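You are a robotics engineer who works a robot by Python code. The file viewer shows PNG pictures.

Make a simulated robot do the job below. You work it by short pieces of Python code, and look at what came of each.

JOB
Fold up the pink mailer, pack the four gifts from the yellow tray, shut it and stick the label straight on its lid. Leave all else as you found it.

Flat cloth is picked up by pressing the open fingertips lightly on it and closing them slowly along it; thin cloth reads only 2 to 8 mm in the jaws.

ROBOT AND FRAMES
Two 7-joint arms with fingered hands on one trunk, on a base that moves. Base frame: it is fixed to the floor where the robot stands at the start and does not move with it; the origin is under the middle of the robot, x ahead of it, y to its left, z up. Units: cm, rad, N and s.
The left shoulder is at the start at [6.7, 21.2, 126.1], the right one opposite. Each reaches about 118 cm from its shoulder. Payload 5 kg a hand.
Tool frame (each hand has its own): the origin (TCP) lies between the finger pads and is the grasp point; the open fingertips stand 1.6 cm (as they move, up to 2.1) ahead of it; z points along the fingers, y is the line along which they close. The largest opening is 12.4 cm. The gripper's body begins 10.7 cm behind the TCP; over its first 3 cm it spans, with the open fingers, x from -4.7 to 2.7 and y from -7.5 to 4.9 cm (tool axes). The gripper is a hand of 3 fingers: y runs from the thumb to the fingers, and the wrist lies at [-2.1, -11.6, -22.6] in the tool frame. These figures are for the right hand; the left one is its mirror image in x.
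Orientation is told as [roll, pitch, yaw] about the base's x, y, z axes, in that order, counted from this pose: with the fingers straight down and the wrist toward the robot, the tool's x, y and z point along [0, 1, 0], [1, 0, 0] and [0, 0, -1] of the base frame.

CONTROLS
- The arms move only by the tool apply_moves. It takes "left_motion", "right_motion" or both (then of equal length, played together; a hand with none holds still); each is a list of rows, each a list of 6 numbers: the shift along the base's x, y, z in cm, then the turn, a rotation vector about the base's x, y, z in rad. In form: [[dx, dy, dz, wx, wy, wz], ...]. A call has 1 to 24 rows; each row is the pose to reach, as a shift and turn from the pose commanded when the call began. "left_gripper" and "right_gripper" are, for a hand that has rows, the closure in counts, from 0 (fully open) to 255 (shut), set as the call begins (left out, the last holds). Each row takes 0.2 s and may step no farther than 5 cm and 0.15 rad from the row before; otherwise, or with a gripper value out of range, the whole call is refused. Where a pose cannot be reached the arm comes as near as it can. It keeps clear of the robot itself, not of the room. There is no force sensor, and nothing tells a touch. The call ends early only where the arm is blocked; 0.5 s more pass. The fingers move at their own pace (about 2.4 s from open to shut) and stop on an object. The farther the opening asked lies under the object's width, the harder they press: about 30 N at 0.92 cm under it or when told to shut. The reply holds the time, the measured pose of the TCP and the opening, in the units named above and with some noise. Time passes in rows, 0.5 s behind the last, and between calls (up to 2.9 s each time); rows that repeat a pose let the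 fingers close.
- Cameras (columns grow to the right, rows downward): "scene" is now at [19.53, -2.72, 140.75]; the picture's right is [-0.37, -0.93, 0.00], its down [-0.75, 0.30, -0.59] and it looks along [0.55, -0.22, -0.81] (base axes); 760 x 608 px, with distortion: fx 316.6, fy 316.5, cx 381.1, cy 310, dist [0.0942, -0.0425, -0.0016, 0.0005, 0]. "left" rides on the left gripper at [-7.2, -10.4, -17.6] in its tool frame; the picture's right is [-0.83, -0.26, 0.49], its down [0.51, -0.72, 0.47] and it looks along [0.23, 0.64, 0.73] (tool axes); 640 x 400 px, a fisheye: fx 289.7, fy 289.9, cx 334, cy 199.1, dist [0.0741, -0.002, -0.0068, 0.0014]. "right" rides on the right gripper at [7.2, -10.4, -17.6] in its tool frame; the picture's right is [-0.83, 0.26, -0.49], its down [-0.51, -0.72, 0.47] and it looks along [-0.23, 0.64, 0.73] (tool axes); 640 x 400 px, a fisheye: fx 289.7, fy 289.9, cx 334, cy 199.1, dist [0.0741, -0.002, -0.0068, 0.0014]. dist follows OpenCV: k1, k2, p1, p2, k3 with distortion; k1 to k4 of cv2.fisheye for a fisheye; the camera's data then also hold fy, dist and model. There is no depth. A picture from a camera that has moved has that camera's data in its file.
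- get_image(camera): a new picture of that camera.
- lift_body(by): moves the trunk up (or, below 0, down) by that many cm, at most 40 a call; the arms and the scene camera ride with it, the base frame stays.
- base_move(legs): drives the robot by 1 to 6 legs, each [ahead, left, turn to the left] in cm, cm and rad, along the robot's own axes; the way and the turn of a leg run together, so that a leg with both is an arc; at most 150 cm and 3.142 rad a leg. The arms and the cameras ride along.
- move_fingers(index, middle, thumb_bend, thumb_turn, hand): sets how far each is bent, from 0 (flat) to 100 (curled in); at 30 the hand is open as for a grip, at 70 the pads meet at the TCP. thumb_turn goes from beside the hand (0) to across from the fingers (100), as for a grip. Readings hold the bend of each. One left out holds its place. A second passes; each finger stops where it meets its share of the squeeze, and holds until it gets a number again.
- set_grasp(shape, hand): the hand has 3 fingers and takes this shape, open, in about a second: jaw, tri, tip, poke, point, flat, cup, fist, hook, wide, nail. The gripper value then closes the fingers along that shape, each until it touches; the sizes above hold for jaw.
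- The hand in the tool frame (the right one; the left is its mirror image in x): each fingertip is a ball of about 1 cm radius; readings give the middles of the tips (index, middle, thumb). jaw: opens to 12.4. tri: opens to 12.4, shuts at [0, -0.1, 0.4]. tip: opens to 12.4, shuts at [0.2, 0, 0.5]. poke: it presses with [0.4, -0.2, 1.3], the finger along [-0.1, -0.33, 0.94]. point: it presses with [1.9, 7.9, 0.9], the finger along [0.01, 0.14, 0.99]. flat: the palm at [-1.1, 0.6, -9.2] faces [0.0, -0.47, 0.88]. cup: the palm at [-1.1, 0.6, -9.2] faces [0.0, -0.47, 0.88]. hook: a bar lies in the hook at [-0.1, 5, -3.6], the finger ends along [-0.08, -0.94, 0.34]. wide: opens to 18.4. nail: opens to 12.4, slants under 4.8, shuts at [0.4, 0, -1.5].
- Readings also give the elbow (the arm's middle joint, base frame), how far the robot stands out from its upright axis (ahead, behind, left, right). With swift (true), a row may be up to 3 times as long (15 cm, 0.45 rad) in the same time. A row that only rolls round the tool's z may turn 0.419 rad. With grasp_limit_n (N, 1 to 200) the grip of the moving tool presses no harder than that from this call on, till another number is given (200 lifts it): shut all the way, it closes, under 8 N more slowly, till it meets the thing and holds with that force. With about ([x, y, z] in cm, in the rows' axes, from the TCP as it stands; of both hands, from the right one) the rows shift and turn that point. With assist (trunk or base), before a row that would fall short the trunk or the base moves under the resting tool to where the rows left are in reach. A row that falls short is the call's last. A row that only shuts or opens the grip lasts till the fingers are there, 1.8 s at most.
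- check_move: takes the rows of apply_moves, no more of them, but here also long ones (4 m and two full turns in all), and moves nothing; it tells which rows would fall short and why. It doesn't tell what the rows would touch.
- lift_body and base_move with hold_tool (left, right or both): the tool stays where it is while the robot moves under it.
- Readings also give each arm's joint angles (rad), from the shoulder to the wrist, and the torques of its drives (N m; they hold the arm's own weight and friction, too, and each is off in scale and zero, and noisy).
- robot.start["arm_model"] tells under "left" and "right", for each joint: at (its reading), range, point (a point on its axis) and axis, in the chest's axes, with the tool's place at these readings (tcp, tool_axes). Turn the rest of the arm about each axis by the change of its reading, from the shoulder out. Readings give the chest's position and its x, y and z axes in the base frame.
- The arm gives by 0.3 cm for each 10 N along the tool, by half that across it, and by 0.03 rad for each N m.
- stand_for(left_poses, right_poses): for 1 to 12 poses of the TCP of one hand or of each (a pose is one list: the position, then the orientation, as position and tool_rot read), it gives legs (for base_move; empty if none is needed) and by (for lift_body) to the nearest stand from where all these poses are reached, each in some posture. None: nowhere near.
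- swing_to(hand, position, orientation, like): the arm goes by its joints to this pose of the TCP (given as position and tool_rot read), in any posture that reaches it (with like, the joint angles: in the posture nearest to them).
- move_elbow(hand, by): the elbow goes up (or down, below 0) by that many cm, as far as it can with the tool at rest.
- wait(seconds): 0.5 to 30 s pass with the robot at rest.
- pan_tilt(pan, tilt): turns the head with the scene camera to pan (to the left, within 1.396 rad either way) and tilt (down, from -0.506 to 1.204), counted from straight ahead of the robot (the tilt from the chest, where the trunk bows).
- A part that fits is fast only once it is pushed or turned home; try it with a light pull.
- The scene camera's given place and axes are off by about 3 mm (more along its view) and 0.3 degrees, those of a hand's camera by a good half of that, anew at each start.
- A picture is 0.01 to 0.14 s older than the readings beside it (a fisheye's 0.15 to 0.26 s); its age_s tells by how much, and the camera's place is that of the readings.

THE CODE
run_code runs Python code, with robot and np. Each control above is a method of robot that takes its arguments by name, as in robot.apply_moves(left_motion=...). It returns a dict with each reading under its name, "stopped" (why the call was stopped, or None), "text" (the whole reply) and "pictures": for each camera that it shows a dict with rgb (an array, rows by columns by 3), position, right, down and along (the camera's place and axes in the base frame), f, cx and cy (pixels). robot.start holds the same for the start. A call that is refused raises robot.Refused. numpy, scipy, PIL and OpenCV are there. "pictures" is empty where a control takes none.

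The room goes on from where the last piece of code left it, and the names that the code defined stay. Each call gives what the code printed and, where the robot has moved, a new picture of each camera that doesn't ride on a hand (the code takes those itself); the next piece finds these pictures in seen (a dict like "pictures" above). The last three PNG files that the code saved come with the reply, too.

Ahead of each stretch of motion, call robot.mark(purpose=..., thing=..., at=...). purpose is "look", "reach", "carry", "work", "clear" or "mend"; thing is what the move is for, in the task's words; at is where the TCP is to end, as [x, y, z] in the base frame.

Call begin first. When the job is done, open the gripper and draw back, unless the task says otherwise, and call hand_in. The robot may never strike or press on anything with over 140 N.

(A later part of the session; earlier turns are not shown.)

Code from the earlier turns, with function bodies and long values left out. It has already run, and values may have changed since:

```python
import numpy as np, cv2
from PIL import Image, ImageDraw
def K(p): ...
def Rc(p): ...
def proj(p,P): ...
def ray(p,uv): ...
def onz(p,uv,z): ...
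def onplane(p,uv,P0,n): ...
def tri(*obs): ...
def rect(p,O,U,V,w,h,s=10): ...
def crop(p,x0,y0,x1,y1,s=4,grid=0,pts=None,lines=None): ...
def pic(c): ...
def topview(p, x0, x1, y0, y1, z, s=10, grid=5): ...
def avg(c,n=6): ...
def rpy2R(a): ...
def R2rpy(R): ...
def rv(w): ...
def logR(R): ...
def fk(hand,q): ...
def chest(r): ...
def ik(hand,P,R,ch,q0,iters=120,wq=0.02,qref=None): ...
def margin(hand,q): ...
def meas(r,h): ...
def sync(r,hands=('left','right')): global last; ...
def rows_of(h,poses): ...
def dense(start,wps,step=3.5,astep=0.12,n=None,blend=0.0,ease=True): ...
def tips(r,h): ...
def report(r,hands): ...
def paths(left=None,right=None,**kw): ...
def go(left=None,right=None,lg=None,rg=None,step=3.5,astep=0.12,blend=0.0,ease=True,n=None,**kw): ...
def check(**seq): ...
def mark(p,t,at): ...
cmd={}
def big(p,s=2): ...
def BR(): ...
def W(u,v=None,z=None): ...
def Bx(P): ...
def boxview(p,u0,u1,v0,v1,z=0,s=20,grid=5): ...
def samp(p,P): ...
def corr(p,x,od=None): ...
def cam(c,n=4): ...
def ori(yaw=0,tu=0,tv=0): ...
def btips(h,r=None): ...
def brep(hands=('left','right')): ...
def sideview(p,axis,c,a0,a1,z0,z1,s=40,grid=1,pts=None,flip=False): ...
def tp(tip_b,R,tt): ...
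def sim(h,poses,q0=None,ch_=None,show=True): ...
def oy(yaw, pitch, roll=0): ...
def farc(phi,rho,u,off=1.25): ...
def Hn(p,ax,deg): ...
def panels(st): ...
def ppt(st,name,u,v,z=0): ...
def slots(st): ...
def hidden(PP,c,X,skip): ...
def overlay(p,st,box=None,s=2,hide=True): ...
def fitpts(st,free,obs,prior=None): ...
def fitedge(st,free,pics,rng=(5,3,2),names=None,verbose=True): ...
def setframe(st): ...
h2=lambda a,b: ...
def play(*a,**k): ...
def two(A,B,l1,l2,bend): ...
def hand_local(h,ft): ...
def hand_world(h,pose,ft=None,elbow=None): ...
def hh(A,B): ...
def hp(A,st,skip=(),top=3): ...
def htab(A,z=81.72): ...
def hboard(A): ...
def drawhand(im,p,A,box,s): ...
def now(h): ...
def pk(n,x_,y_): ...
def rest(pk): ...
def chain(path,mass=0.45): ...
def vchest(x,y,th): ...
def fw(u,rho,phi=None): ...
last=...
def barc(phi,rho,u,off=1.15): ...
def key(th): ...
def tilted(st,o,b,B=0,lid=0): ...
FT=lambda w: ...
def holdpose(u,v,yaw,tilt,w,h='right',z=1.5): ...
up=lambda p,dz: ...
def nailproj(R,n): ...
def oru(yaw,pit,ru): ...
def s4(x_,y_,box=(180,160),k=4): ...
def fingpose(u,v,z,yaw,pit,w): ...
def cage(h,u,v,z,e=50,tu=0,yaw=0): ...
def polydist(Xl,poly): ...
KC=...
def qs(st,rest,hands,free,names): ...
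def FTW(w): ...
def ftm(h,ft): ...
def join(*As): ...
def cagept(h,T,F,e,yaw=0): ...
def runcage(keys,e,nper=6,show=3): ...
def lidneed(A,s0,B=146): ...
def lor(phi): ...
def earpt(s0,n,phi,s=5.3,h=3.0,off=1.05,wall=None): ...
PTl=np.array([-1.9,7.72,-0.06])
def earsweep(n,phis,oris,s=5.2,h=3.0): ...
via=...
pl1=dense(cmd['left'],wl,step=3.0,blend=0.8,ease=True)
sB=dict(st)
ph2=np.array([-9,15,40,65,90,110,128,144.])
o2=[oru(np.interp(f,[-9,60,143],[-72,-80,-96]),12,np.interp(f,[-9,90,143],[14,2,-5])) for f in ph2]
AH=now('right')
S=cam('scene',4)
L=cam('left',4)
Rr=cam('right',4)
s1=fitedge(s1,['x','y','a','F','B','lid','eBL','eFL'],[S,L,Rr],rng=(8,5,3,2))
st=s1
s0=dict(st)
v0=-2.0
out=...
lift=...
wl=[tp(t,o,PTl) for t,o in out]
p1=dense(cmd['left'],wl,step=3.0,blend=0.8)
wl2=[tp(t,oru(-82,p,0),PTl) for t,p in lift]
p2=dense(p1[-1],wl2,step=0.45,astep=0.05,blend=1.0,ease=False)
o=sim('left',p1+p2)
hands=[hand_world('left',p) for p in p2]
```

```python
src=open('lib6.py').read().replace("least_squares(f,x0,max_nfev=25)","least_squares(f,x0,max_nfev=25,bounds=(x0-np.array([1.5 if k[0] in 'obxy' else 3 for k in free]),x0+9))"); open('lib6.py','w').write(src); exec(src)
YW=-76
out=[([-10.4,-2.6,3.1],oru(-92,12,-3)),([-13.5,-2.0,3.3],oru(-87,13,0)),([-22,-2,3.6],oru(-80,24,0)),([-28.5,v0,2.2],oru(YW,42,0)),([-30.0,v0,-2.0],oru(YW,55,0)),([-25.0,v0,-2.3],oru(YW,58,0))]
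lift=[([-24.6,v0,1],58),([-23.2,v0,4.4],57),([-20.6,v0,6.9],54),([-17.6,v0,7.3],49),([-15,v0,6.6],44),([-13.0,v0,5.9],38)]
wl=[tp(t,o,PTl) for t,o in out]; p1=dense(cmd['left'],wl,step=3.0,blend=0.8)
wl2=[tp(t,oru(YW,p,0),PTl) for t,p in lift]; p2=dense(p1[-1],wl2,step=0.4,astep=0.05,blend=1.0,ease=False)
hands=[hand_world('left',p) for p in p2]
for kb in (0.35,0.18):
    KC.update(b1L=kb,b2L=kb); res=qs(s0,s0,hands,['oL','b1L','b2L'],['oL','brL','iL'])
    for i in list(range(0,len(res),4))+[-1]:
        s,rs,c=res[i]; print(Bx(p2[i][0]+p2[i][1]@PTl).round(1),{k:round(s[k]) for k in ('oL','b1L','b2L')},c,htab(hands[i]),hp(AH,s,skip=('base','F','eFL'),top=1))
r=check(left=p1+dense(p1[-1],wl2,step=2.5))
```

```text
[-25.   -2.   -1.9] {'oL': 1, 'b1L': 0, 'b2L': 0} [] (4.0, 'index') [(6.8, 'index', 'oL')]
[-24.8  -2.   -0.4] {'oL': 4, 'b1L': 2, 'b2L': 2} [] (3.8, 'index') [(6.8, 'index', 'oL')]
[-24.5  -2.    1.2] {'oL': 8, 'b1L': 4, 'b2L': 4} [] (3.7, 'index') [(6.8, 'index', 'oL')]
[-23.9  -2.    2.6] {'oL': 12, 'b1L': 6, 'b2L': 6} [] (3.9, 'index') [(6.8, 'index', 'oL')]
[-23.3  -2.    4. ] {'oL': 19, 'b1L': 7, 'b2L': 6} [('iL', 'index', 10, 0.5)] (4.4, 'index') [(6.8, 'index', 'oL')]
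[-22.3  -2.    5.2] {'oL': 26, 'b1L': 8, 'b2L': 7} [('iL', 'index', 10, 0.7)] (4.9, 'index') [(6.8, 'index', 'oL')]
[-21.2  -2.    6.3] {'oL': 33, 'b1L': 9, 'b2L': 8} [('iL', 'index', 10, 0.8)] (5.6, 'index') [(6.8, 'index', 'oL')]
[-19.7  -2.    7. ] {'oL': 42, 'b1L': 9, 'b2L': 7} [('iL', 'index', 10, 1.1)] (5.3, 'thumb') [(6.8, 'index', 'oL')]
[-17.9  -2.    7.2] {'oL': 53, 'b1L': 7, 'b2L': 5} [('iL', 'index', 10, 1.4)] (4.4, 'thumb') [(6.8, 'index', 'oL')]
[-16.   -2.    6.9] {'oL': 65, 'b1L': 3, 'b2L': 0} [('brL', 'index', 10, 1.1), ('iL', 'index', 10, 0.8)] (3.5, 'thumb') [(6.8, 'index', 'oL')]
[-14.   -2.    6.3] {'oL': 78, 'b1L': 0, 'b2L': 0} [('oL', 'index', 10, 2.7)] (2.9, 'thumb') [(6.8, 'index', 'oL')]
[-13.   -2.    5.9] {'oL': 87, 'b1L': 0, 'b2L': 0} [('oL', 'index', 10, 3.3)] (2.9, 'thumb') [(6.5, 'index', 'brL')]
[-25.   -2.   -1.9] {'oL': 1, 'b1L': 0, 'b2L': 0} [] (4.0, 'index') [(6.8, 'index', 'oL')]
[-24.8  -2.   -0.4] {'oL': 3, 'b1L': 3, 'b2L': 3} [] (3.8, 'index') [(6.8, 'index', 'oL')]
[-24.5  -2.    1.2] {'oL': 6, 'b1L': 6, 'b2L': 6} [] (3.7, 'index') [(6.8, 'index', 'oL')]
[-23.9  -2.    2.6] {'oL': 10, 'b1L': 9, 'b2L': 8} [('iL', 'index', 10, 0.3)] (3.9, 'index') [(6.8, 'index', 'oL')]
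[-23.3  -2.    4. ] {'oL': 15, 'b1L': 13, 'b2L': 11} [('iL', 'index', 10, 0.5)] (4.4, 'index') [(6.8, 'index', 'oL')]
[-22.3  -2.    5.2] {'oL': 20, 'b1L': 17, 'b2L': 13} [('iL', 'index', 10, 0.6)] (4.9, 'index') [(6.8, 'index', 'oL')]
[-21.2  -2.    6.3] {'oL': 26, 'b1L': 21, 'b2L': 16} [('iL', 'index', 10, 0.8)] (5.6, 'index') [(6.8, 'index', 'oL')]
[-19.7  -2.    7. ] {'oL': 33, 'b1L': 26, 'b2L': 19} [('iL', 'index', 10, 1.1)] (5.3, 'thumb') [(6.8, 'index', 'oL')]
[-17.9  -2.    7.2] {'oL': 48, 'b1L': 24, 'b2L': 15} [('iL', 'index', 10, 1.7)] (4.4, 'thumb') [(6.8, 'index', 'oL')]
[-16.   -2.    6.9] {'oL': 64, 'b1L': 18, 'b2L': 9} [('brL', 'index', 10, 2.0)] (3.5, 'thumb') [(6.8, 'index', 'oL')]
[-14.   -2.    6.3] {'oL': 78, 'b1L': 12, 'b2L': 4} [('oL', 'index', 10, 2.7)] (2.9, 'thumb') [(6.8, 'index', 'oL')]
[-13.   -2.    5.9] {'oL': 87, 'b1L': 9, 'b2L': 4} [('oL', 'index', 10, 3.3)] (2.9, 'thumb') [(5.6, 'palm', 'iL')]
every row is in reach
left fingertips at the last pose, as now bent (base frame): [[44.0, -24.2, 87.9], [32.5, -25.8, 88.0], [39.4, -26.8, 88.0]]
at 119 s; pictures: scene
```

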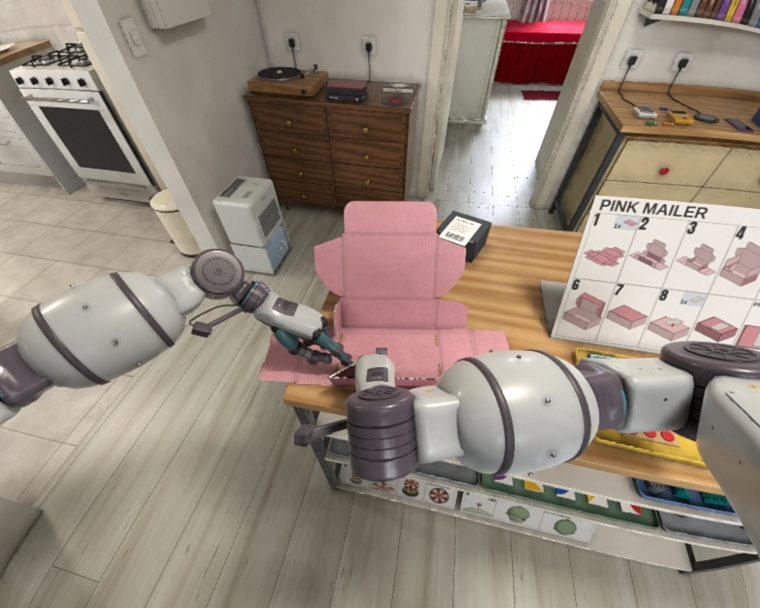

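```python
mark('reach','pink mailer: left side wall',p1[-1][0]); r=play(left=p1)
S=cam('scene',4); L=cam('left',4); Rr=cam('right',4); brep()
s1=dict(st); s1.update(F=72,eFL=80)
s1=fitedge(s1,['x','y','a','F','B','lid','eBL','eFL','oL'],[S,L,Rr],rng=(8,5,3,2))
overlay(S,s1,(200,170,550,450),4).save('s.png'); overlay(L,s1).save('l.png'); overlay(Rr,s1).save('r.png')
```

```text
left P [ 27.6  -26.48  72.99] rpy [ -0.2 -58.   24.6] err [-0.04 -0.28 -0.05] [-0.1 -0.  -0.1] w 0.0 elb [ 12. -76.  91.] marg 0.35
left TCP [-29.47  -1.4   -8.93] cmd [-29.38  -1.13  -8.88] tips [[-25.01, -2.22, -2.35], [-35.94, -1.54, -6.02], [-29.73, -3.78, -4.07]] tool [[-1.87, 7.77, 0.02], [1.42, -0.88, -6.9], [-2.25, 3.68, -3.27]] bend [28.0, 100.0, 100.0, 87.0]
right TCP [ -3.13 -11.35   1.26] cmd [ -3.   -11.37   0.71] tips [[-3.9, -4.35, 1.47], [-1.43, -4.16, 1.38], [-3.17, -18.5, 0.37]] tool [[0.85, 6.98, 0.41], [-1.62, 7.19, 0.51], [-0.03, -7.21, 0.26]] bend [31.0, 30.0, 33.0, 97.0]
x=56.33(0.01) y=-19.73(0.02) a=10.56(0.05) F=71.07(0.34) B=55.46(0.54) lid=-1.12(0.82) eBL=85.43(0.37) eFL=82.35(0.53) oL=0.26(0.18) | n 980 med 0.3
at 123 s; pictures: scene, s.png, l.png, r.png
```

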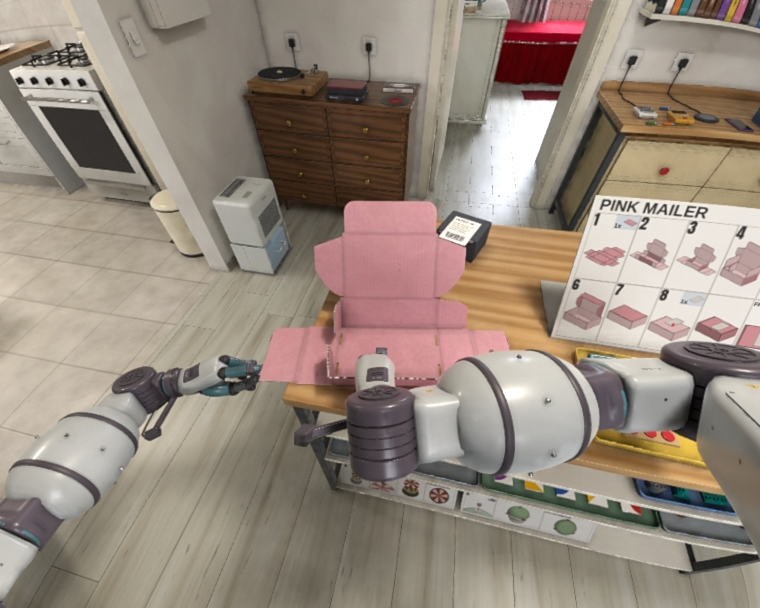

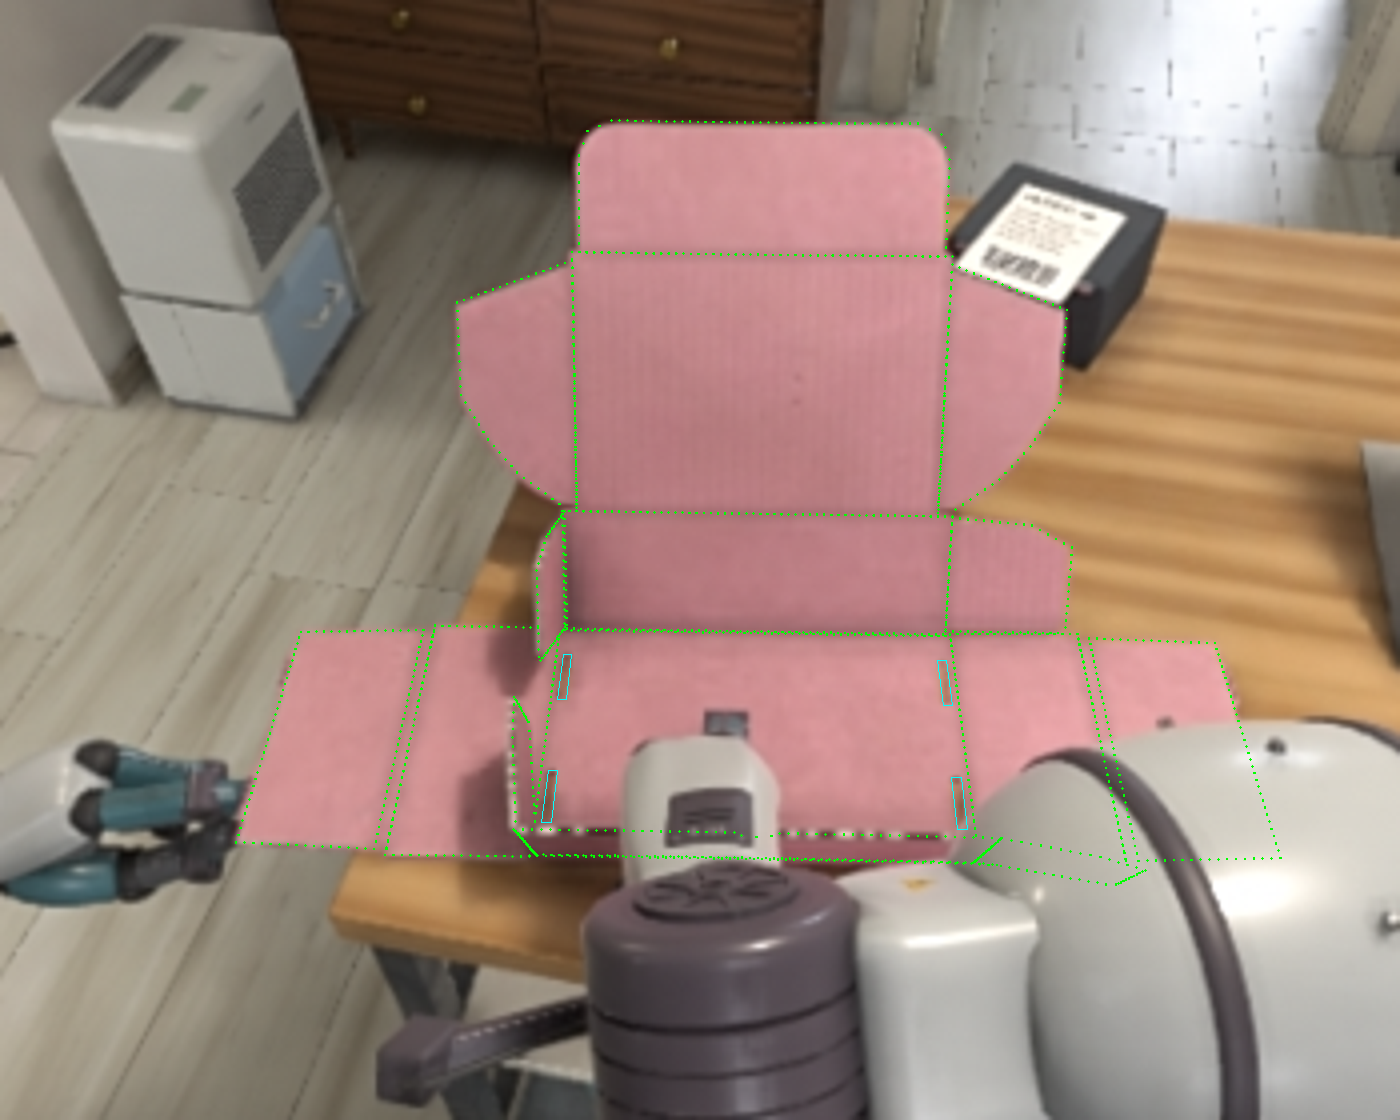

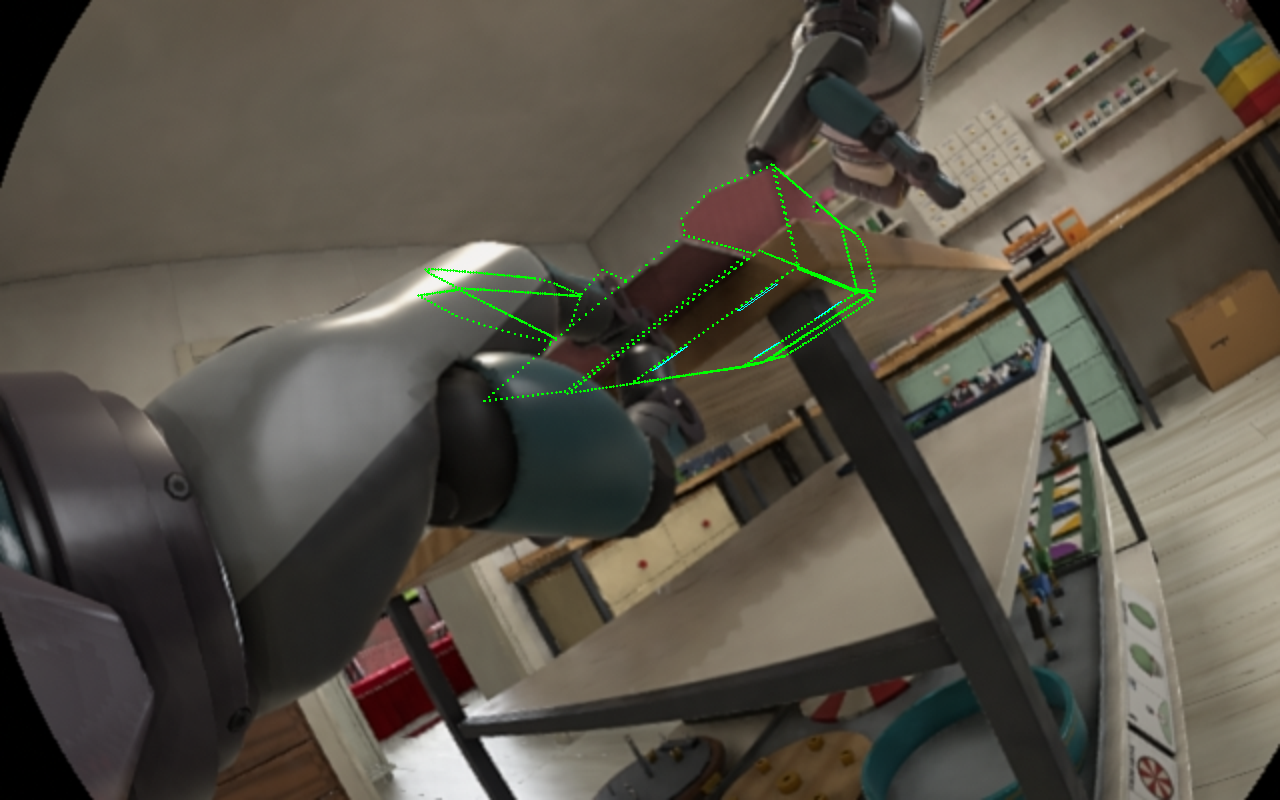

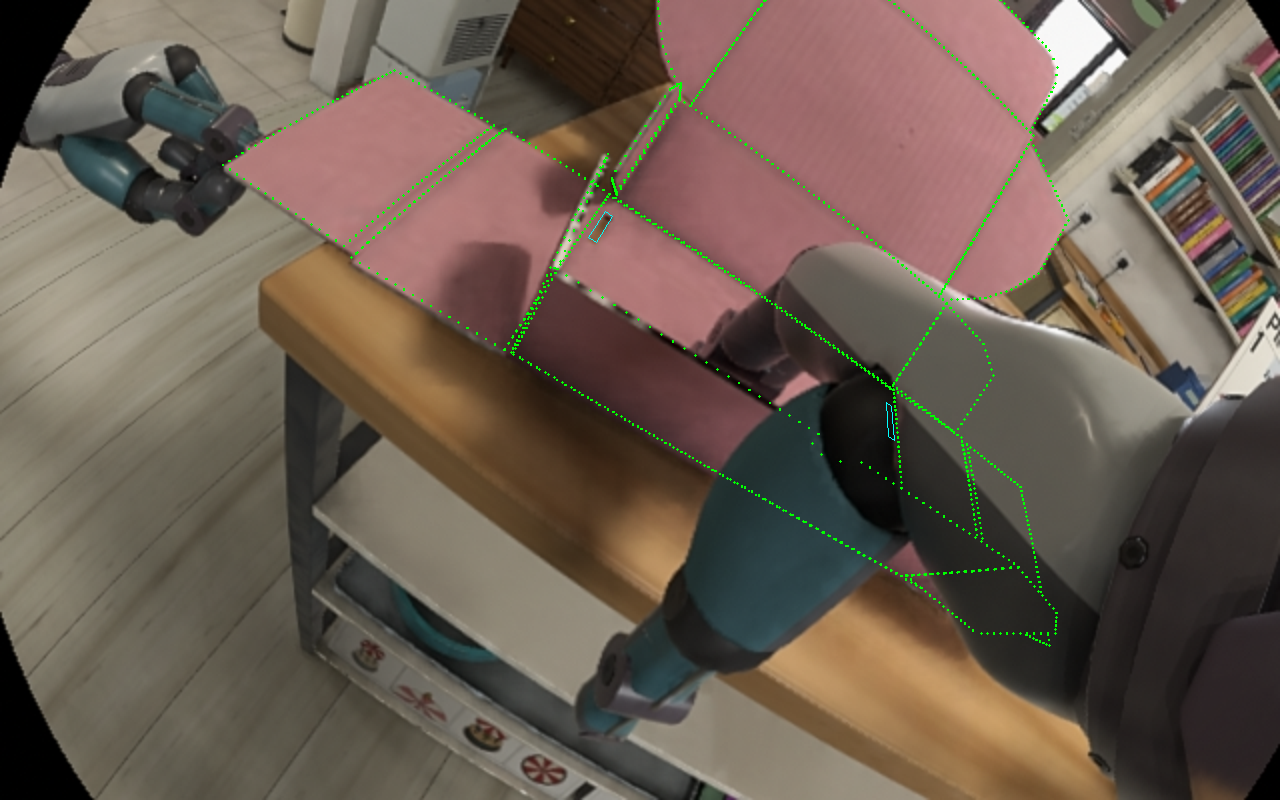

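```python
st=s1; setframe(st)
lift=[([-24.6,v0,1],58),([-23.2,v0,4.6],57),([-20.6,v0,7.2],54),([-17.6,v0,7.4],49),([-15,v0,6.6],44),([-12.6,v0,5.9],38)]
wl2=[tp(t,oru(YW,p,0),PTl) for t,p in lift]
mark('work','pink mailer: raise the left side wall',wl2[-1][0]); r=go(left=wl2,step=1.8,blend=1.0)
S=cam('scene',4); L=cam('left',4); Rr=cam('right',4); brep()
s1=dict(st); s1.update(oL=92,b1L=8,b2L=6,eFL=92,eBL=92)
s1=fitedge(s1,['x','y','a','F','B','eBL','eFL','oL','b1L'],[S,L,Rr],rng=(8,5,3,2))
overlay(S,s1,(200,170,550,450),4).save('s.png'); overlay(L,s1).save('l.png'); overlay(Rr,s1).save('r.png')
```

```text
left P [ 37.92 -25.    83.66] rpy [ -0.2 -39.6  24.4] err [-0.1  -0.2   0.64] [ 0.6 -1.6 -0.3] w 0.0 elb [  7. -76.  96.] marg 0.65
left TCP [-19.06  -1.8    1.74] cmd [-18.93  -1.62   1.1 ] tips [[-12.21, -2.21, 8.11], [-24.34, -1.62, 6.49], [-17.8, -3.8, 6.61]] tool [[-2.04, 9.11, -0.72], [1.42, -0.88, -6.9], [-2.25, 3.68, -3.27]] bend [20.0, 100.0, 100.0, 87.0]
right TCP [ -3.06 -11.44   1.33] cmd [ -3.   -11.33   0.71] tips [[-3.82, -4.44, 1.54], [-1.42, -4.26, 1.48], [-3.12, -18.6, 0.44]] tool [[0.85, 6.98, 0.41], [-1.54, 7.19, 0.48], [-0.03, -7.21, 0.26]] bend [31.0, 30.0, 33.0, 97.0]
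x=56.30(0.02) y=-19.69(0.02) a=10.60(0.06) F=72.28(0.34) B=55.67(0.14) eBL=92.25(0.51) eFL=89.71(0.78) oL=93.81(0.24) b1L=0.08(0.47) | n 956 med 0.36
at 126 s; pictures: scene, s.png, l.png, r.png
```

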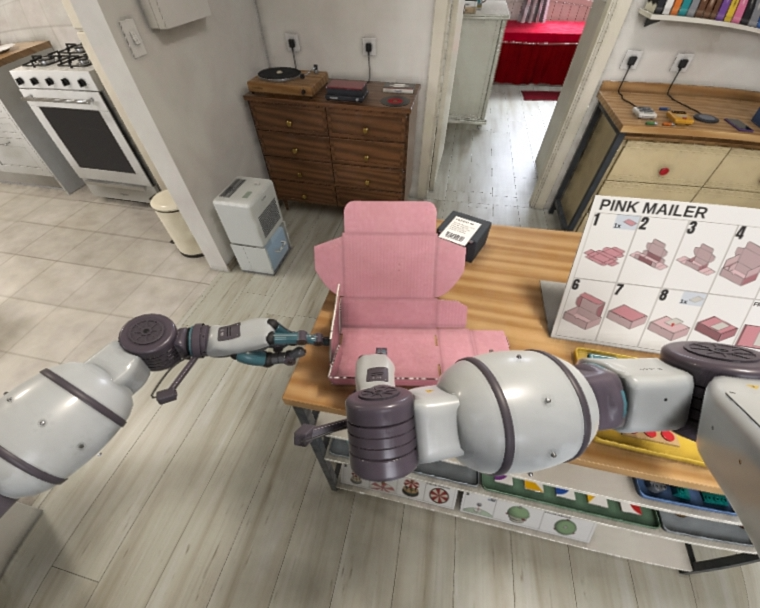

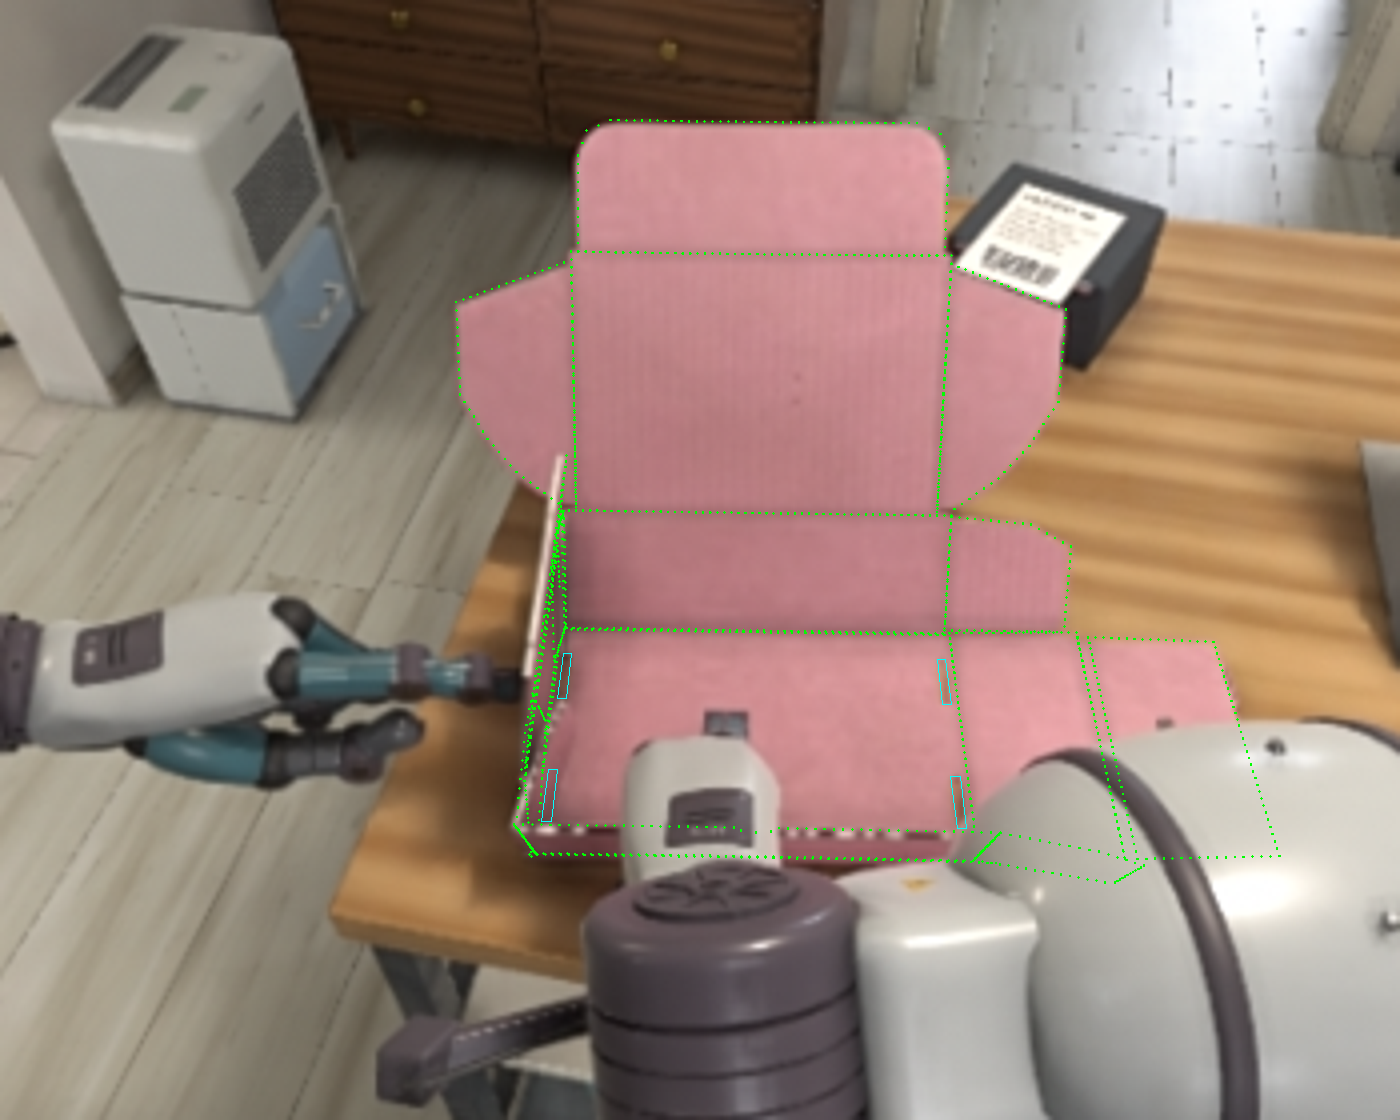

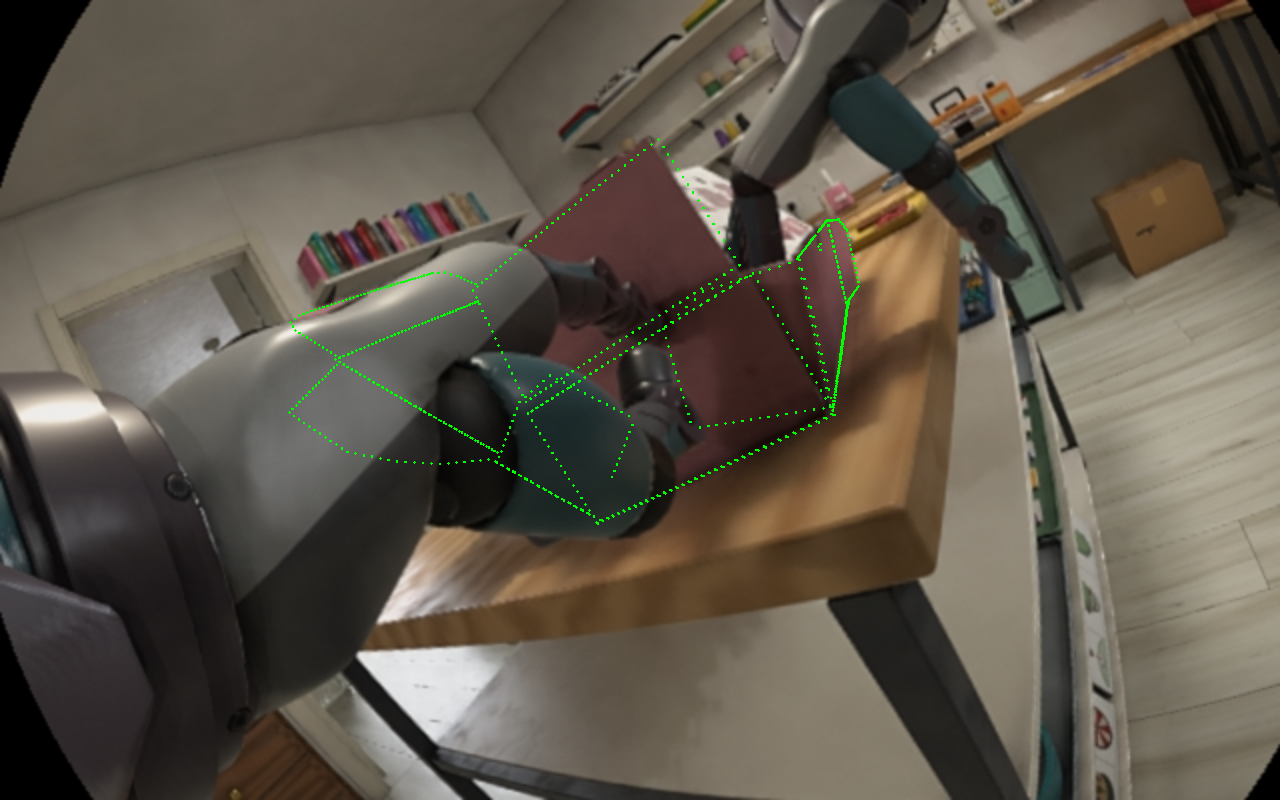

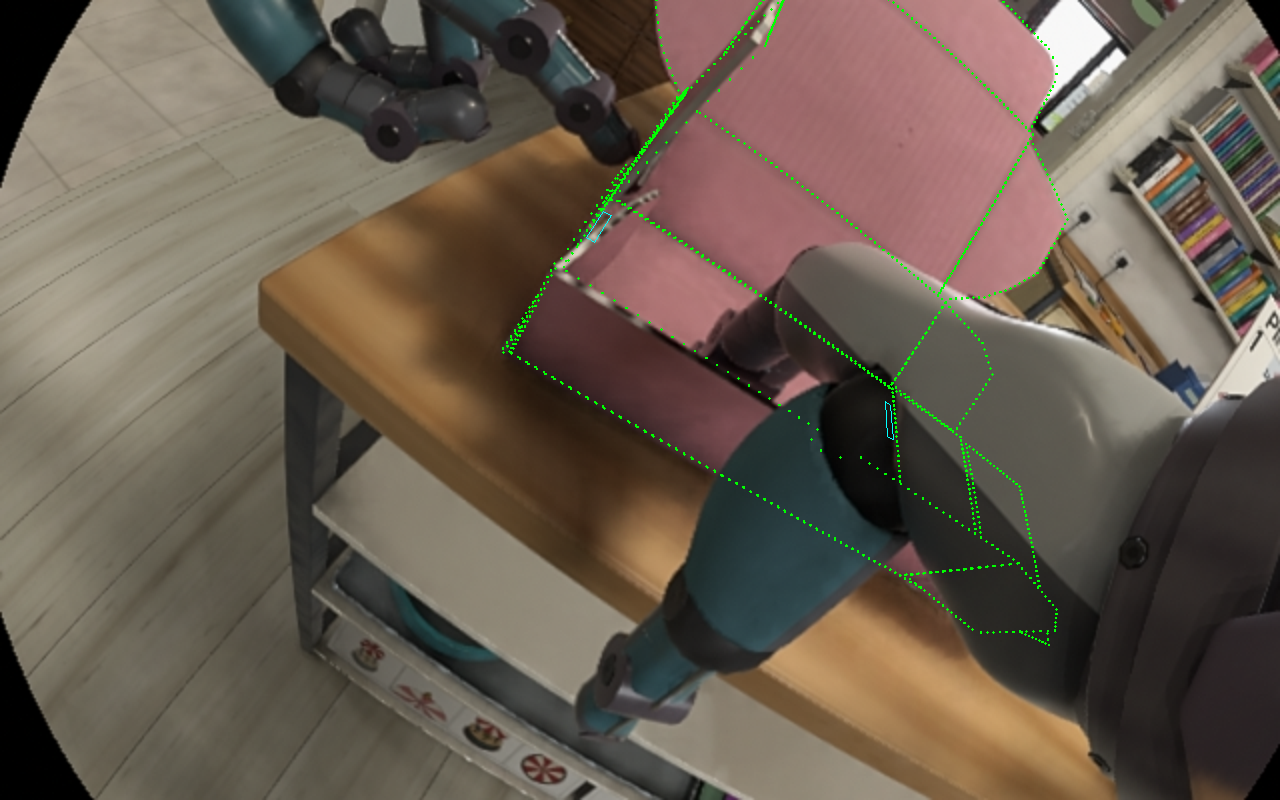

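```python
Rr=cam('right',8); L=cam('left',8); S=cam('scene',8)
def bright(im,g=0.6): return Image.fromarray((255*(np.asarray(im)/255.)**g).astype(np.uint8))
bright(crop(Rr,240,0,420,190,7,20)).save('r.png'); bright(crop(L,250,60,440,240,7,20)).save('l.png'); bright(crop(S,295,270,385,395,9,20)).save('s.png')
print(last['left_joint torques'],last['right_joint torques'])
```

```text
[16.02, 35.1, 10.75, 5.72, -1.22, -0.2, -0.68] [28.93, 2.68, 6.97, 3.42, 0.85, 0.44, -0.19]
at 129 s; pictures: r.png, l.png, s.png
```

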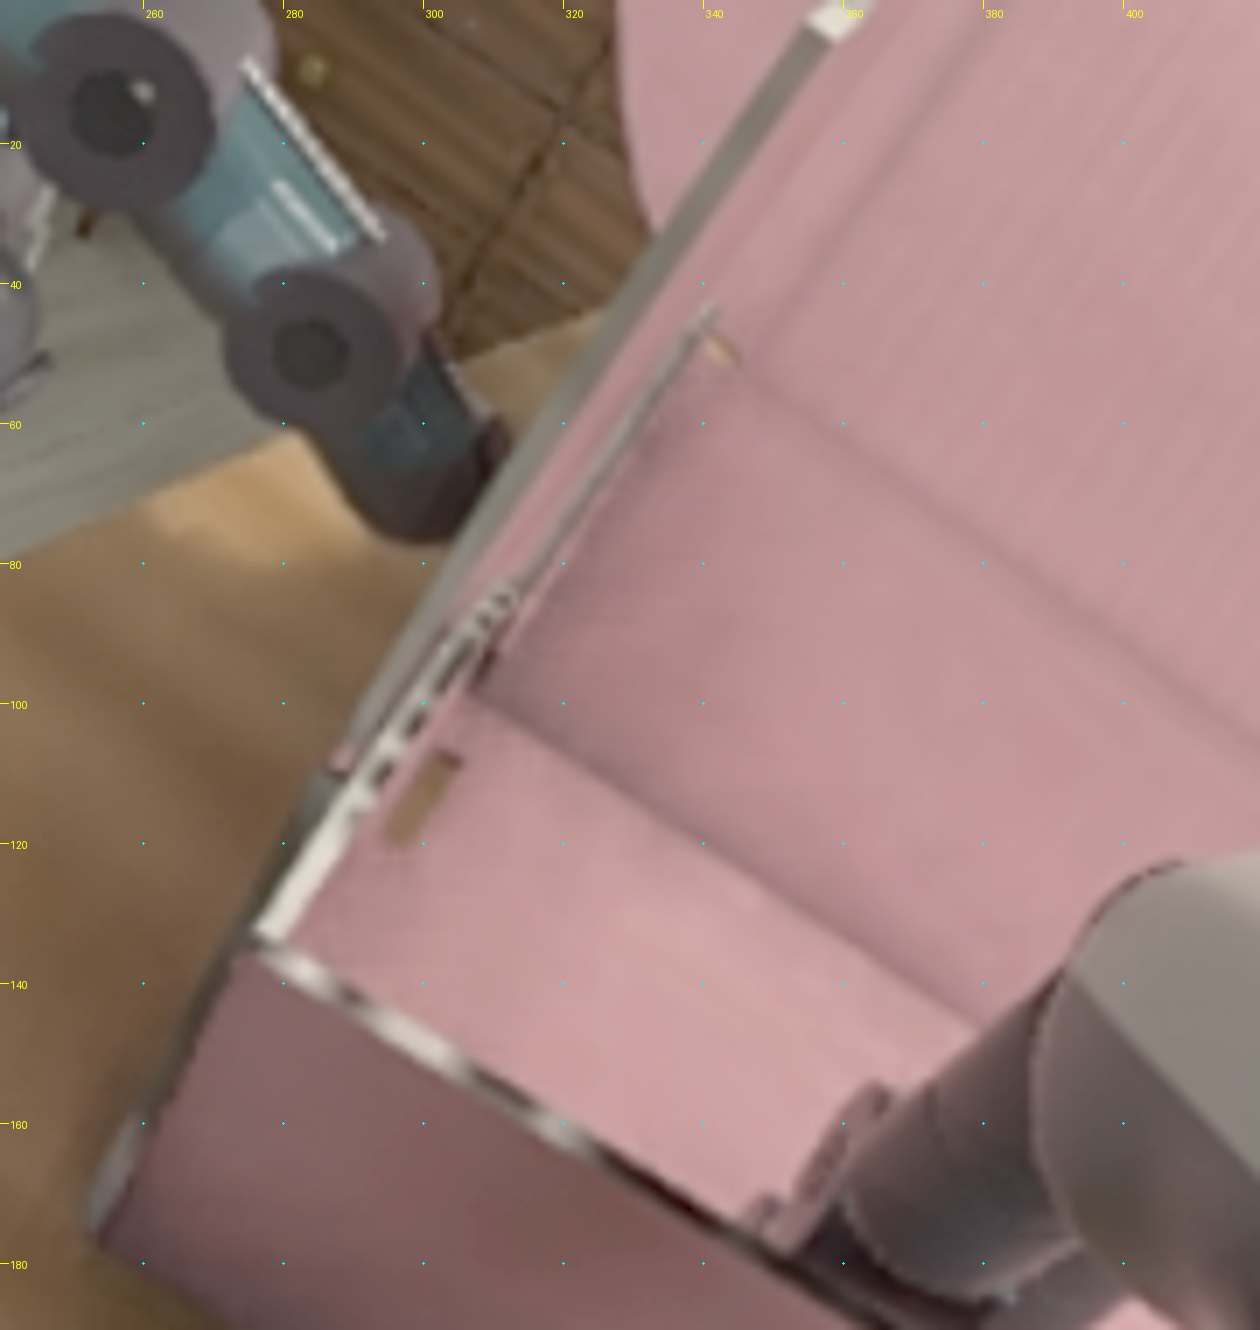

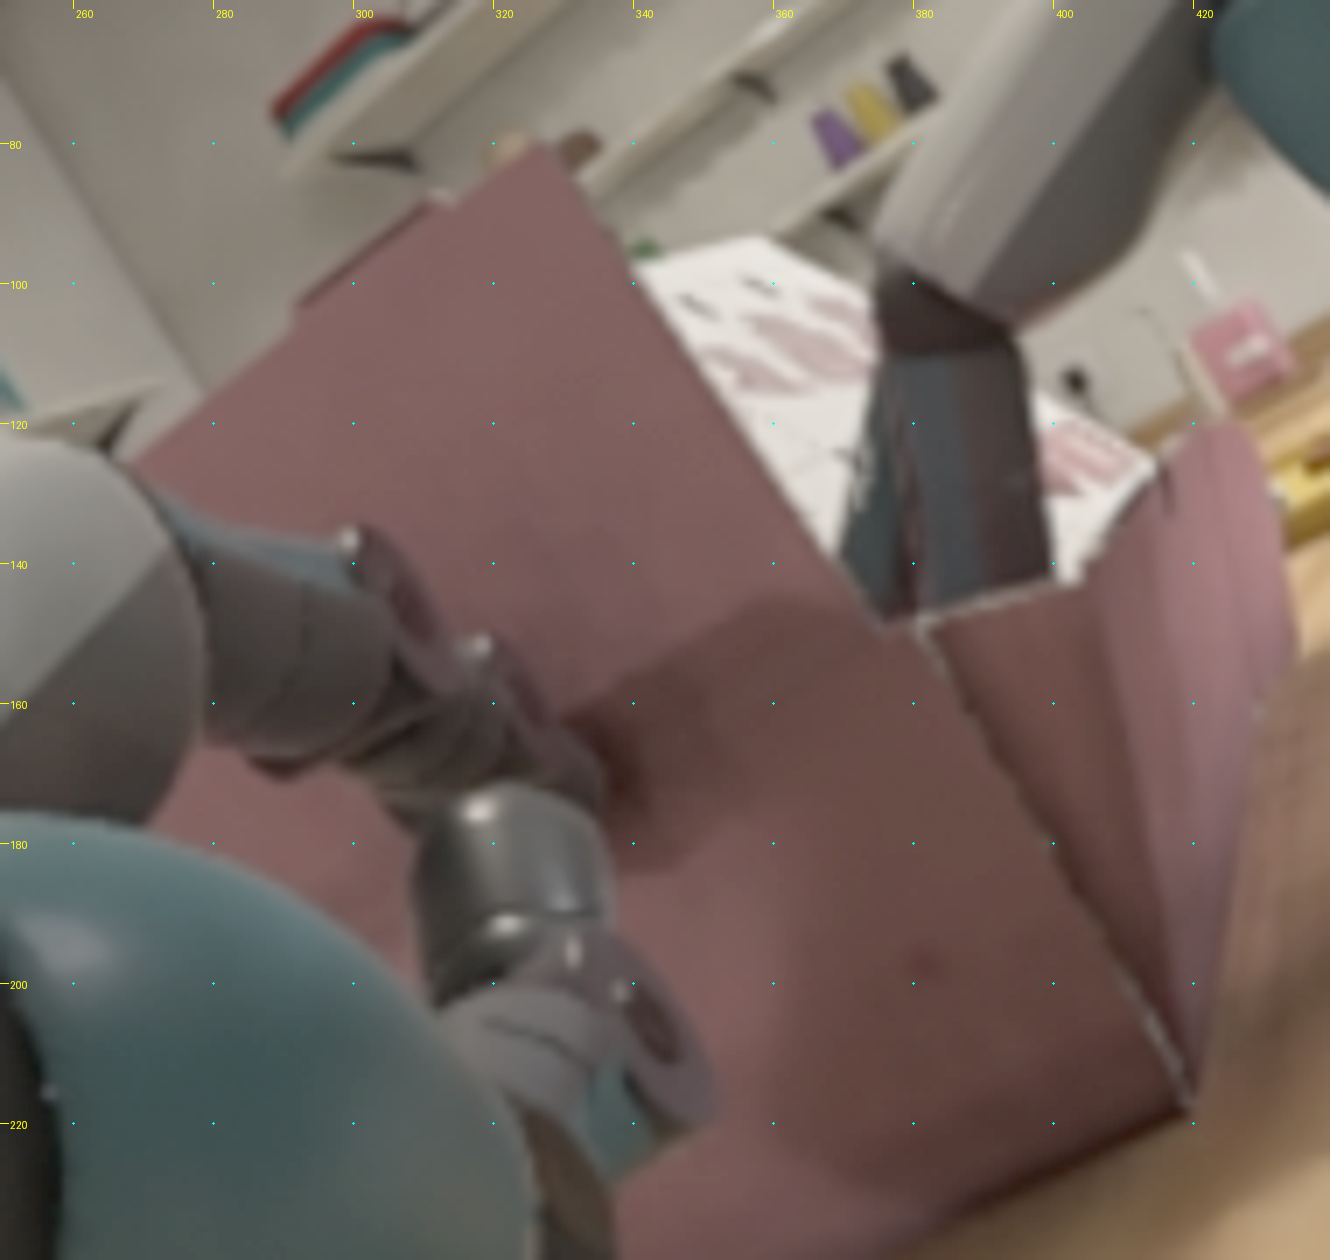

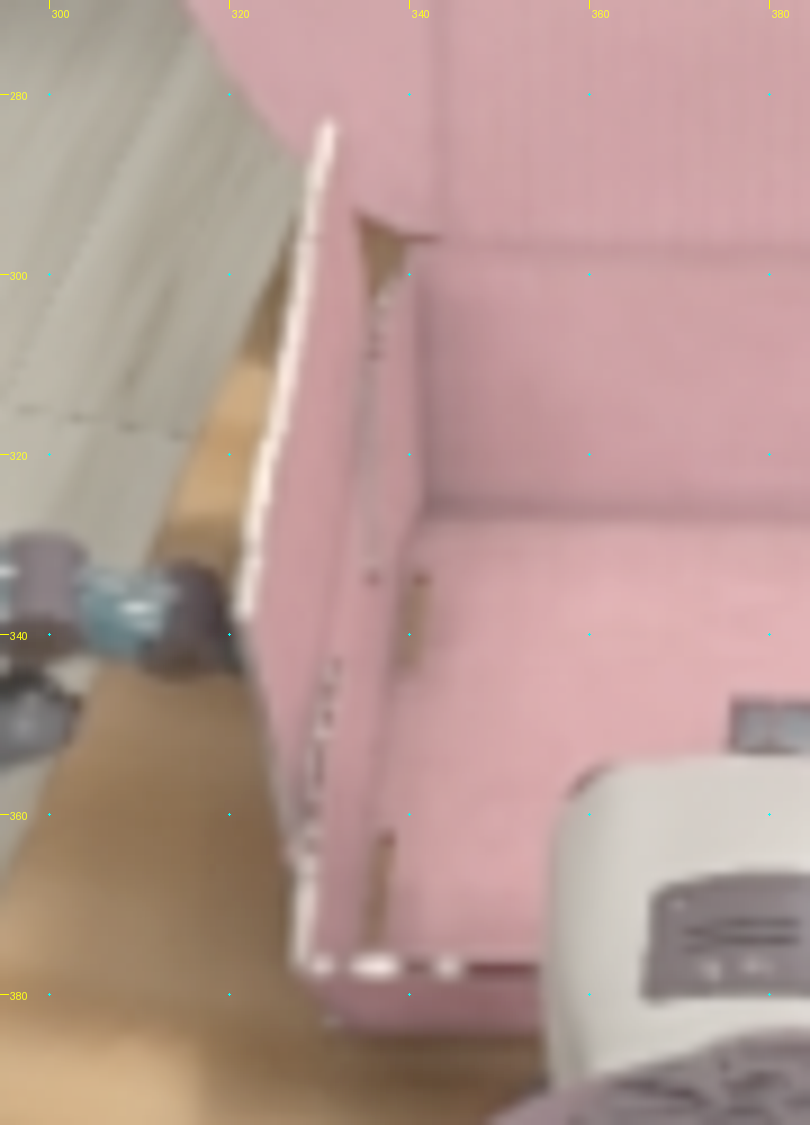

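```python
st=s1; st.update(b1L=1,b2L=1); setframe(st)
wr=[(W(-2.6,-10.6,3.6),oy(0,1)),(W(6,-7.5,5.2),cage('right',0,0,0,84)[1]),(W(19,-6.0,5.0),cage('right',0,0,0,58)[1]),(W(23,-3.0,4.6),cage('right',0,0,0,44)[1]),cage('right',21.5,0.8,3.6,35)]
pr=dense(cmd['right'],wr,step=3.6,astep=0.13,blend=1.5); o=sim('right',pr)
for i,p in enumerate(pr):
    A=hand_world('right',p,FT(12.4),o[i,8:11]); print(i,Bx(p[0]).round(1),hp(A,st,top=2),htab(A),hboard(A),o[i,8:11].round(),o[i,4].round(2))
r=check(right=pr)
```

```text
right maxerr 0.0 min margins [1.18 0.97 0.56 0.06 1.69 0.2  1.35] elbow end [128. -45. 121.] min z 102.0
0 [ -2.9 -11.1   1.7] [(0.3, 'index', 'base'), (0.4, 'middle', 'base')] (0.7, 'index') (22.2, 'arm') [102. -29. 102.] 0.14
1 [ -1.7 -10.3   3.7] [(2.2, 'index', 'base'), (2.2, 'middle', 'base')] (2.5, 'middle') (22.8, 'arm') [103. -29. 104.] 0.12
2 [ 1.6 -9.1  4.4] [(2.8, 'middle', 'base'), (2.9, 'index', 'base')] (3.1, 'middle') (25.0, 'arm') [108. -30. 105.] 0.09
3 [ 4.9 -7.9  5. ] [(3.0, 'thumb', 'F'), (3.3, 'middle', 'base')] (3.6, 'middle') (27.8, 'arm') [113. -32. 107.] 0.08
4 [ 8.4 -7.2  5.2] [(2.4, 'thumb', 'F'), (3.1, 'thumb', 'eFR')] (3.6, 'middle') (27.2, 'middle') [118. -36. 110.] 0.06
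5 [11.9 -6.8  5.1] [(2.0, 'thumb', 'eFR'), (2.4, 'thumb', 'F')] (3.4, 'middle') (23.3, 'middle') [124. -41. 113.] 0.07
6 [15.5 -6.4  5.1] [(1.4, 'thumb', 'eFR'), (2.7, 'middle', 'oR')] (3.1, 'middle') (19.3, 'palm') [127. -46. 116.] 0.11
7 [18.9 -5.9  5. ] [(1.7, 'thumb', 'eFR'), (2.4, 'middle', 'brR')] (2.9, 'middle') (15.5, 'palm') [130. -49. 118.] 0.17
8 [21.1 -4.4  4.8] [(1.9, 'thumb', 'eFR'), (2.1, 'middle', 'iR')] (2.6, 'middle') (12.0, 'palm') [130. -50. 120.] 0.26
9 [22.6 -2.5  4.5] [(1.6, 'middle', 'iR'), (2.9, 'thumb', 'eFR')] (2.2, 'middle') (8.8, 'palm') [130. -50. 120.] 0.37
10 [21.8 -0.1  3.8] [(0.9, 'middle', 'iR'), (2.2, 'thumb', 'iR')] (1.5, 'middle') (6.7, 'palm') [129. -47. 120.] 0.46
11 [21.5  0.8  3.6] [(0.9, 'middle', 'iR'), (1.8, 'index', 'eBR')] (1.2, 'middle') (6.2, 'palm') [128. -45. 121.] 0.49
every row is in reach
right fingertips at the last pose, as now bent (base frame): [[75.2, -8.2, 86.0], [76.5, -7.8, 84.0], [78.4, -22.1, 85.5]]
at 131 s; pictures: scene
```

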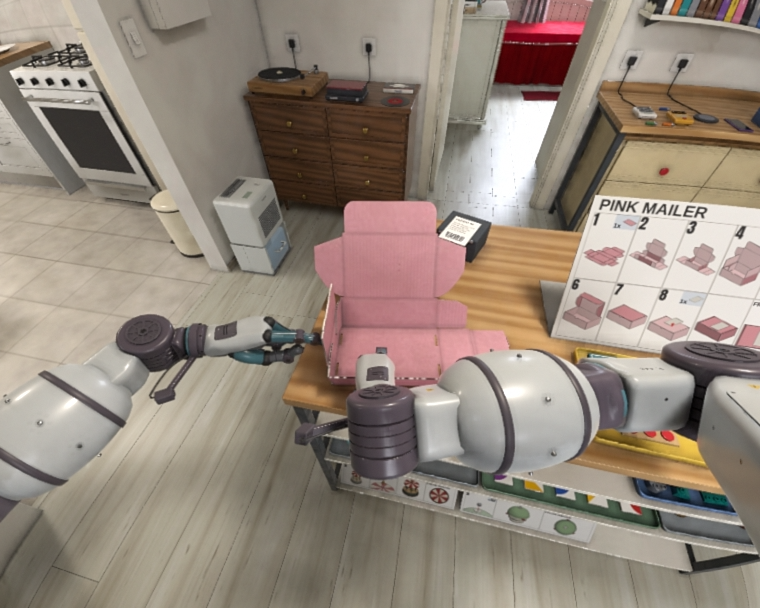

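```python
g=robot.get_image(camera='left'); print([k for k in g.keys()]); print(g['text'][:900])
S=cam('scene',4); L=cam('left',4); Rr=cam('right',4)
s1=dict(st); s1.update(oL=88,eFL=88,eBL=88)
s1=fitedge(s1,['x','y','a','F','B','eBL','eFL','oL','b1L'],[S,L,Rr],rng=(8,5,3,2))
A=now('left'); drawhand(overlay(Rr,s1,(140,0,420,190),5),Rr,A,np.array((140,0,420,190)),5).save('r.png')
```

```text
['stopped', 'text', 'taken', 'pictures']
taken
x=56.34(0.02) y=-19.68(0.02) a=10.62(0.07) F=71.19(0.27) B=55.85(0.14) eBL=88.88(0.59) eFL=86.35(0.59) oL=84.86(0.28) b1L=8.64(0.57) | n 962 med 0.37
at 133 s; pictures: r.png
```

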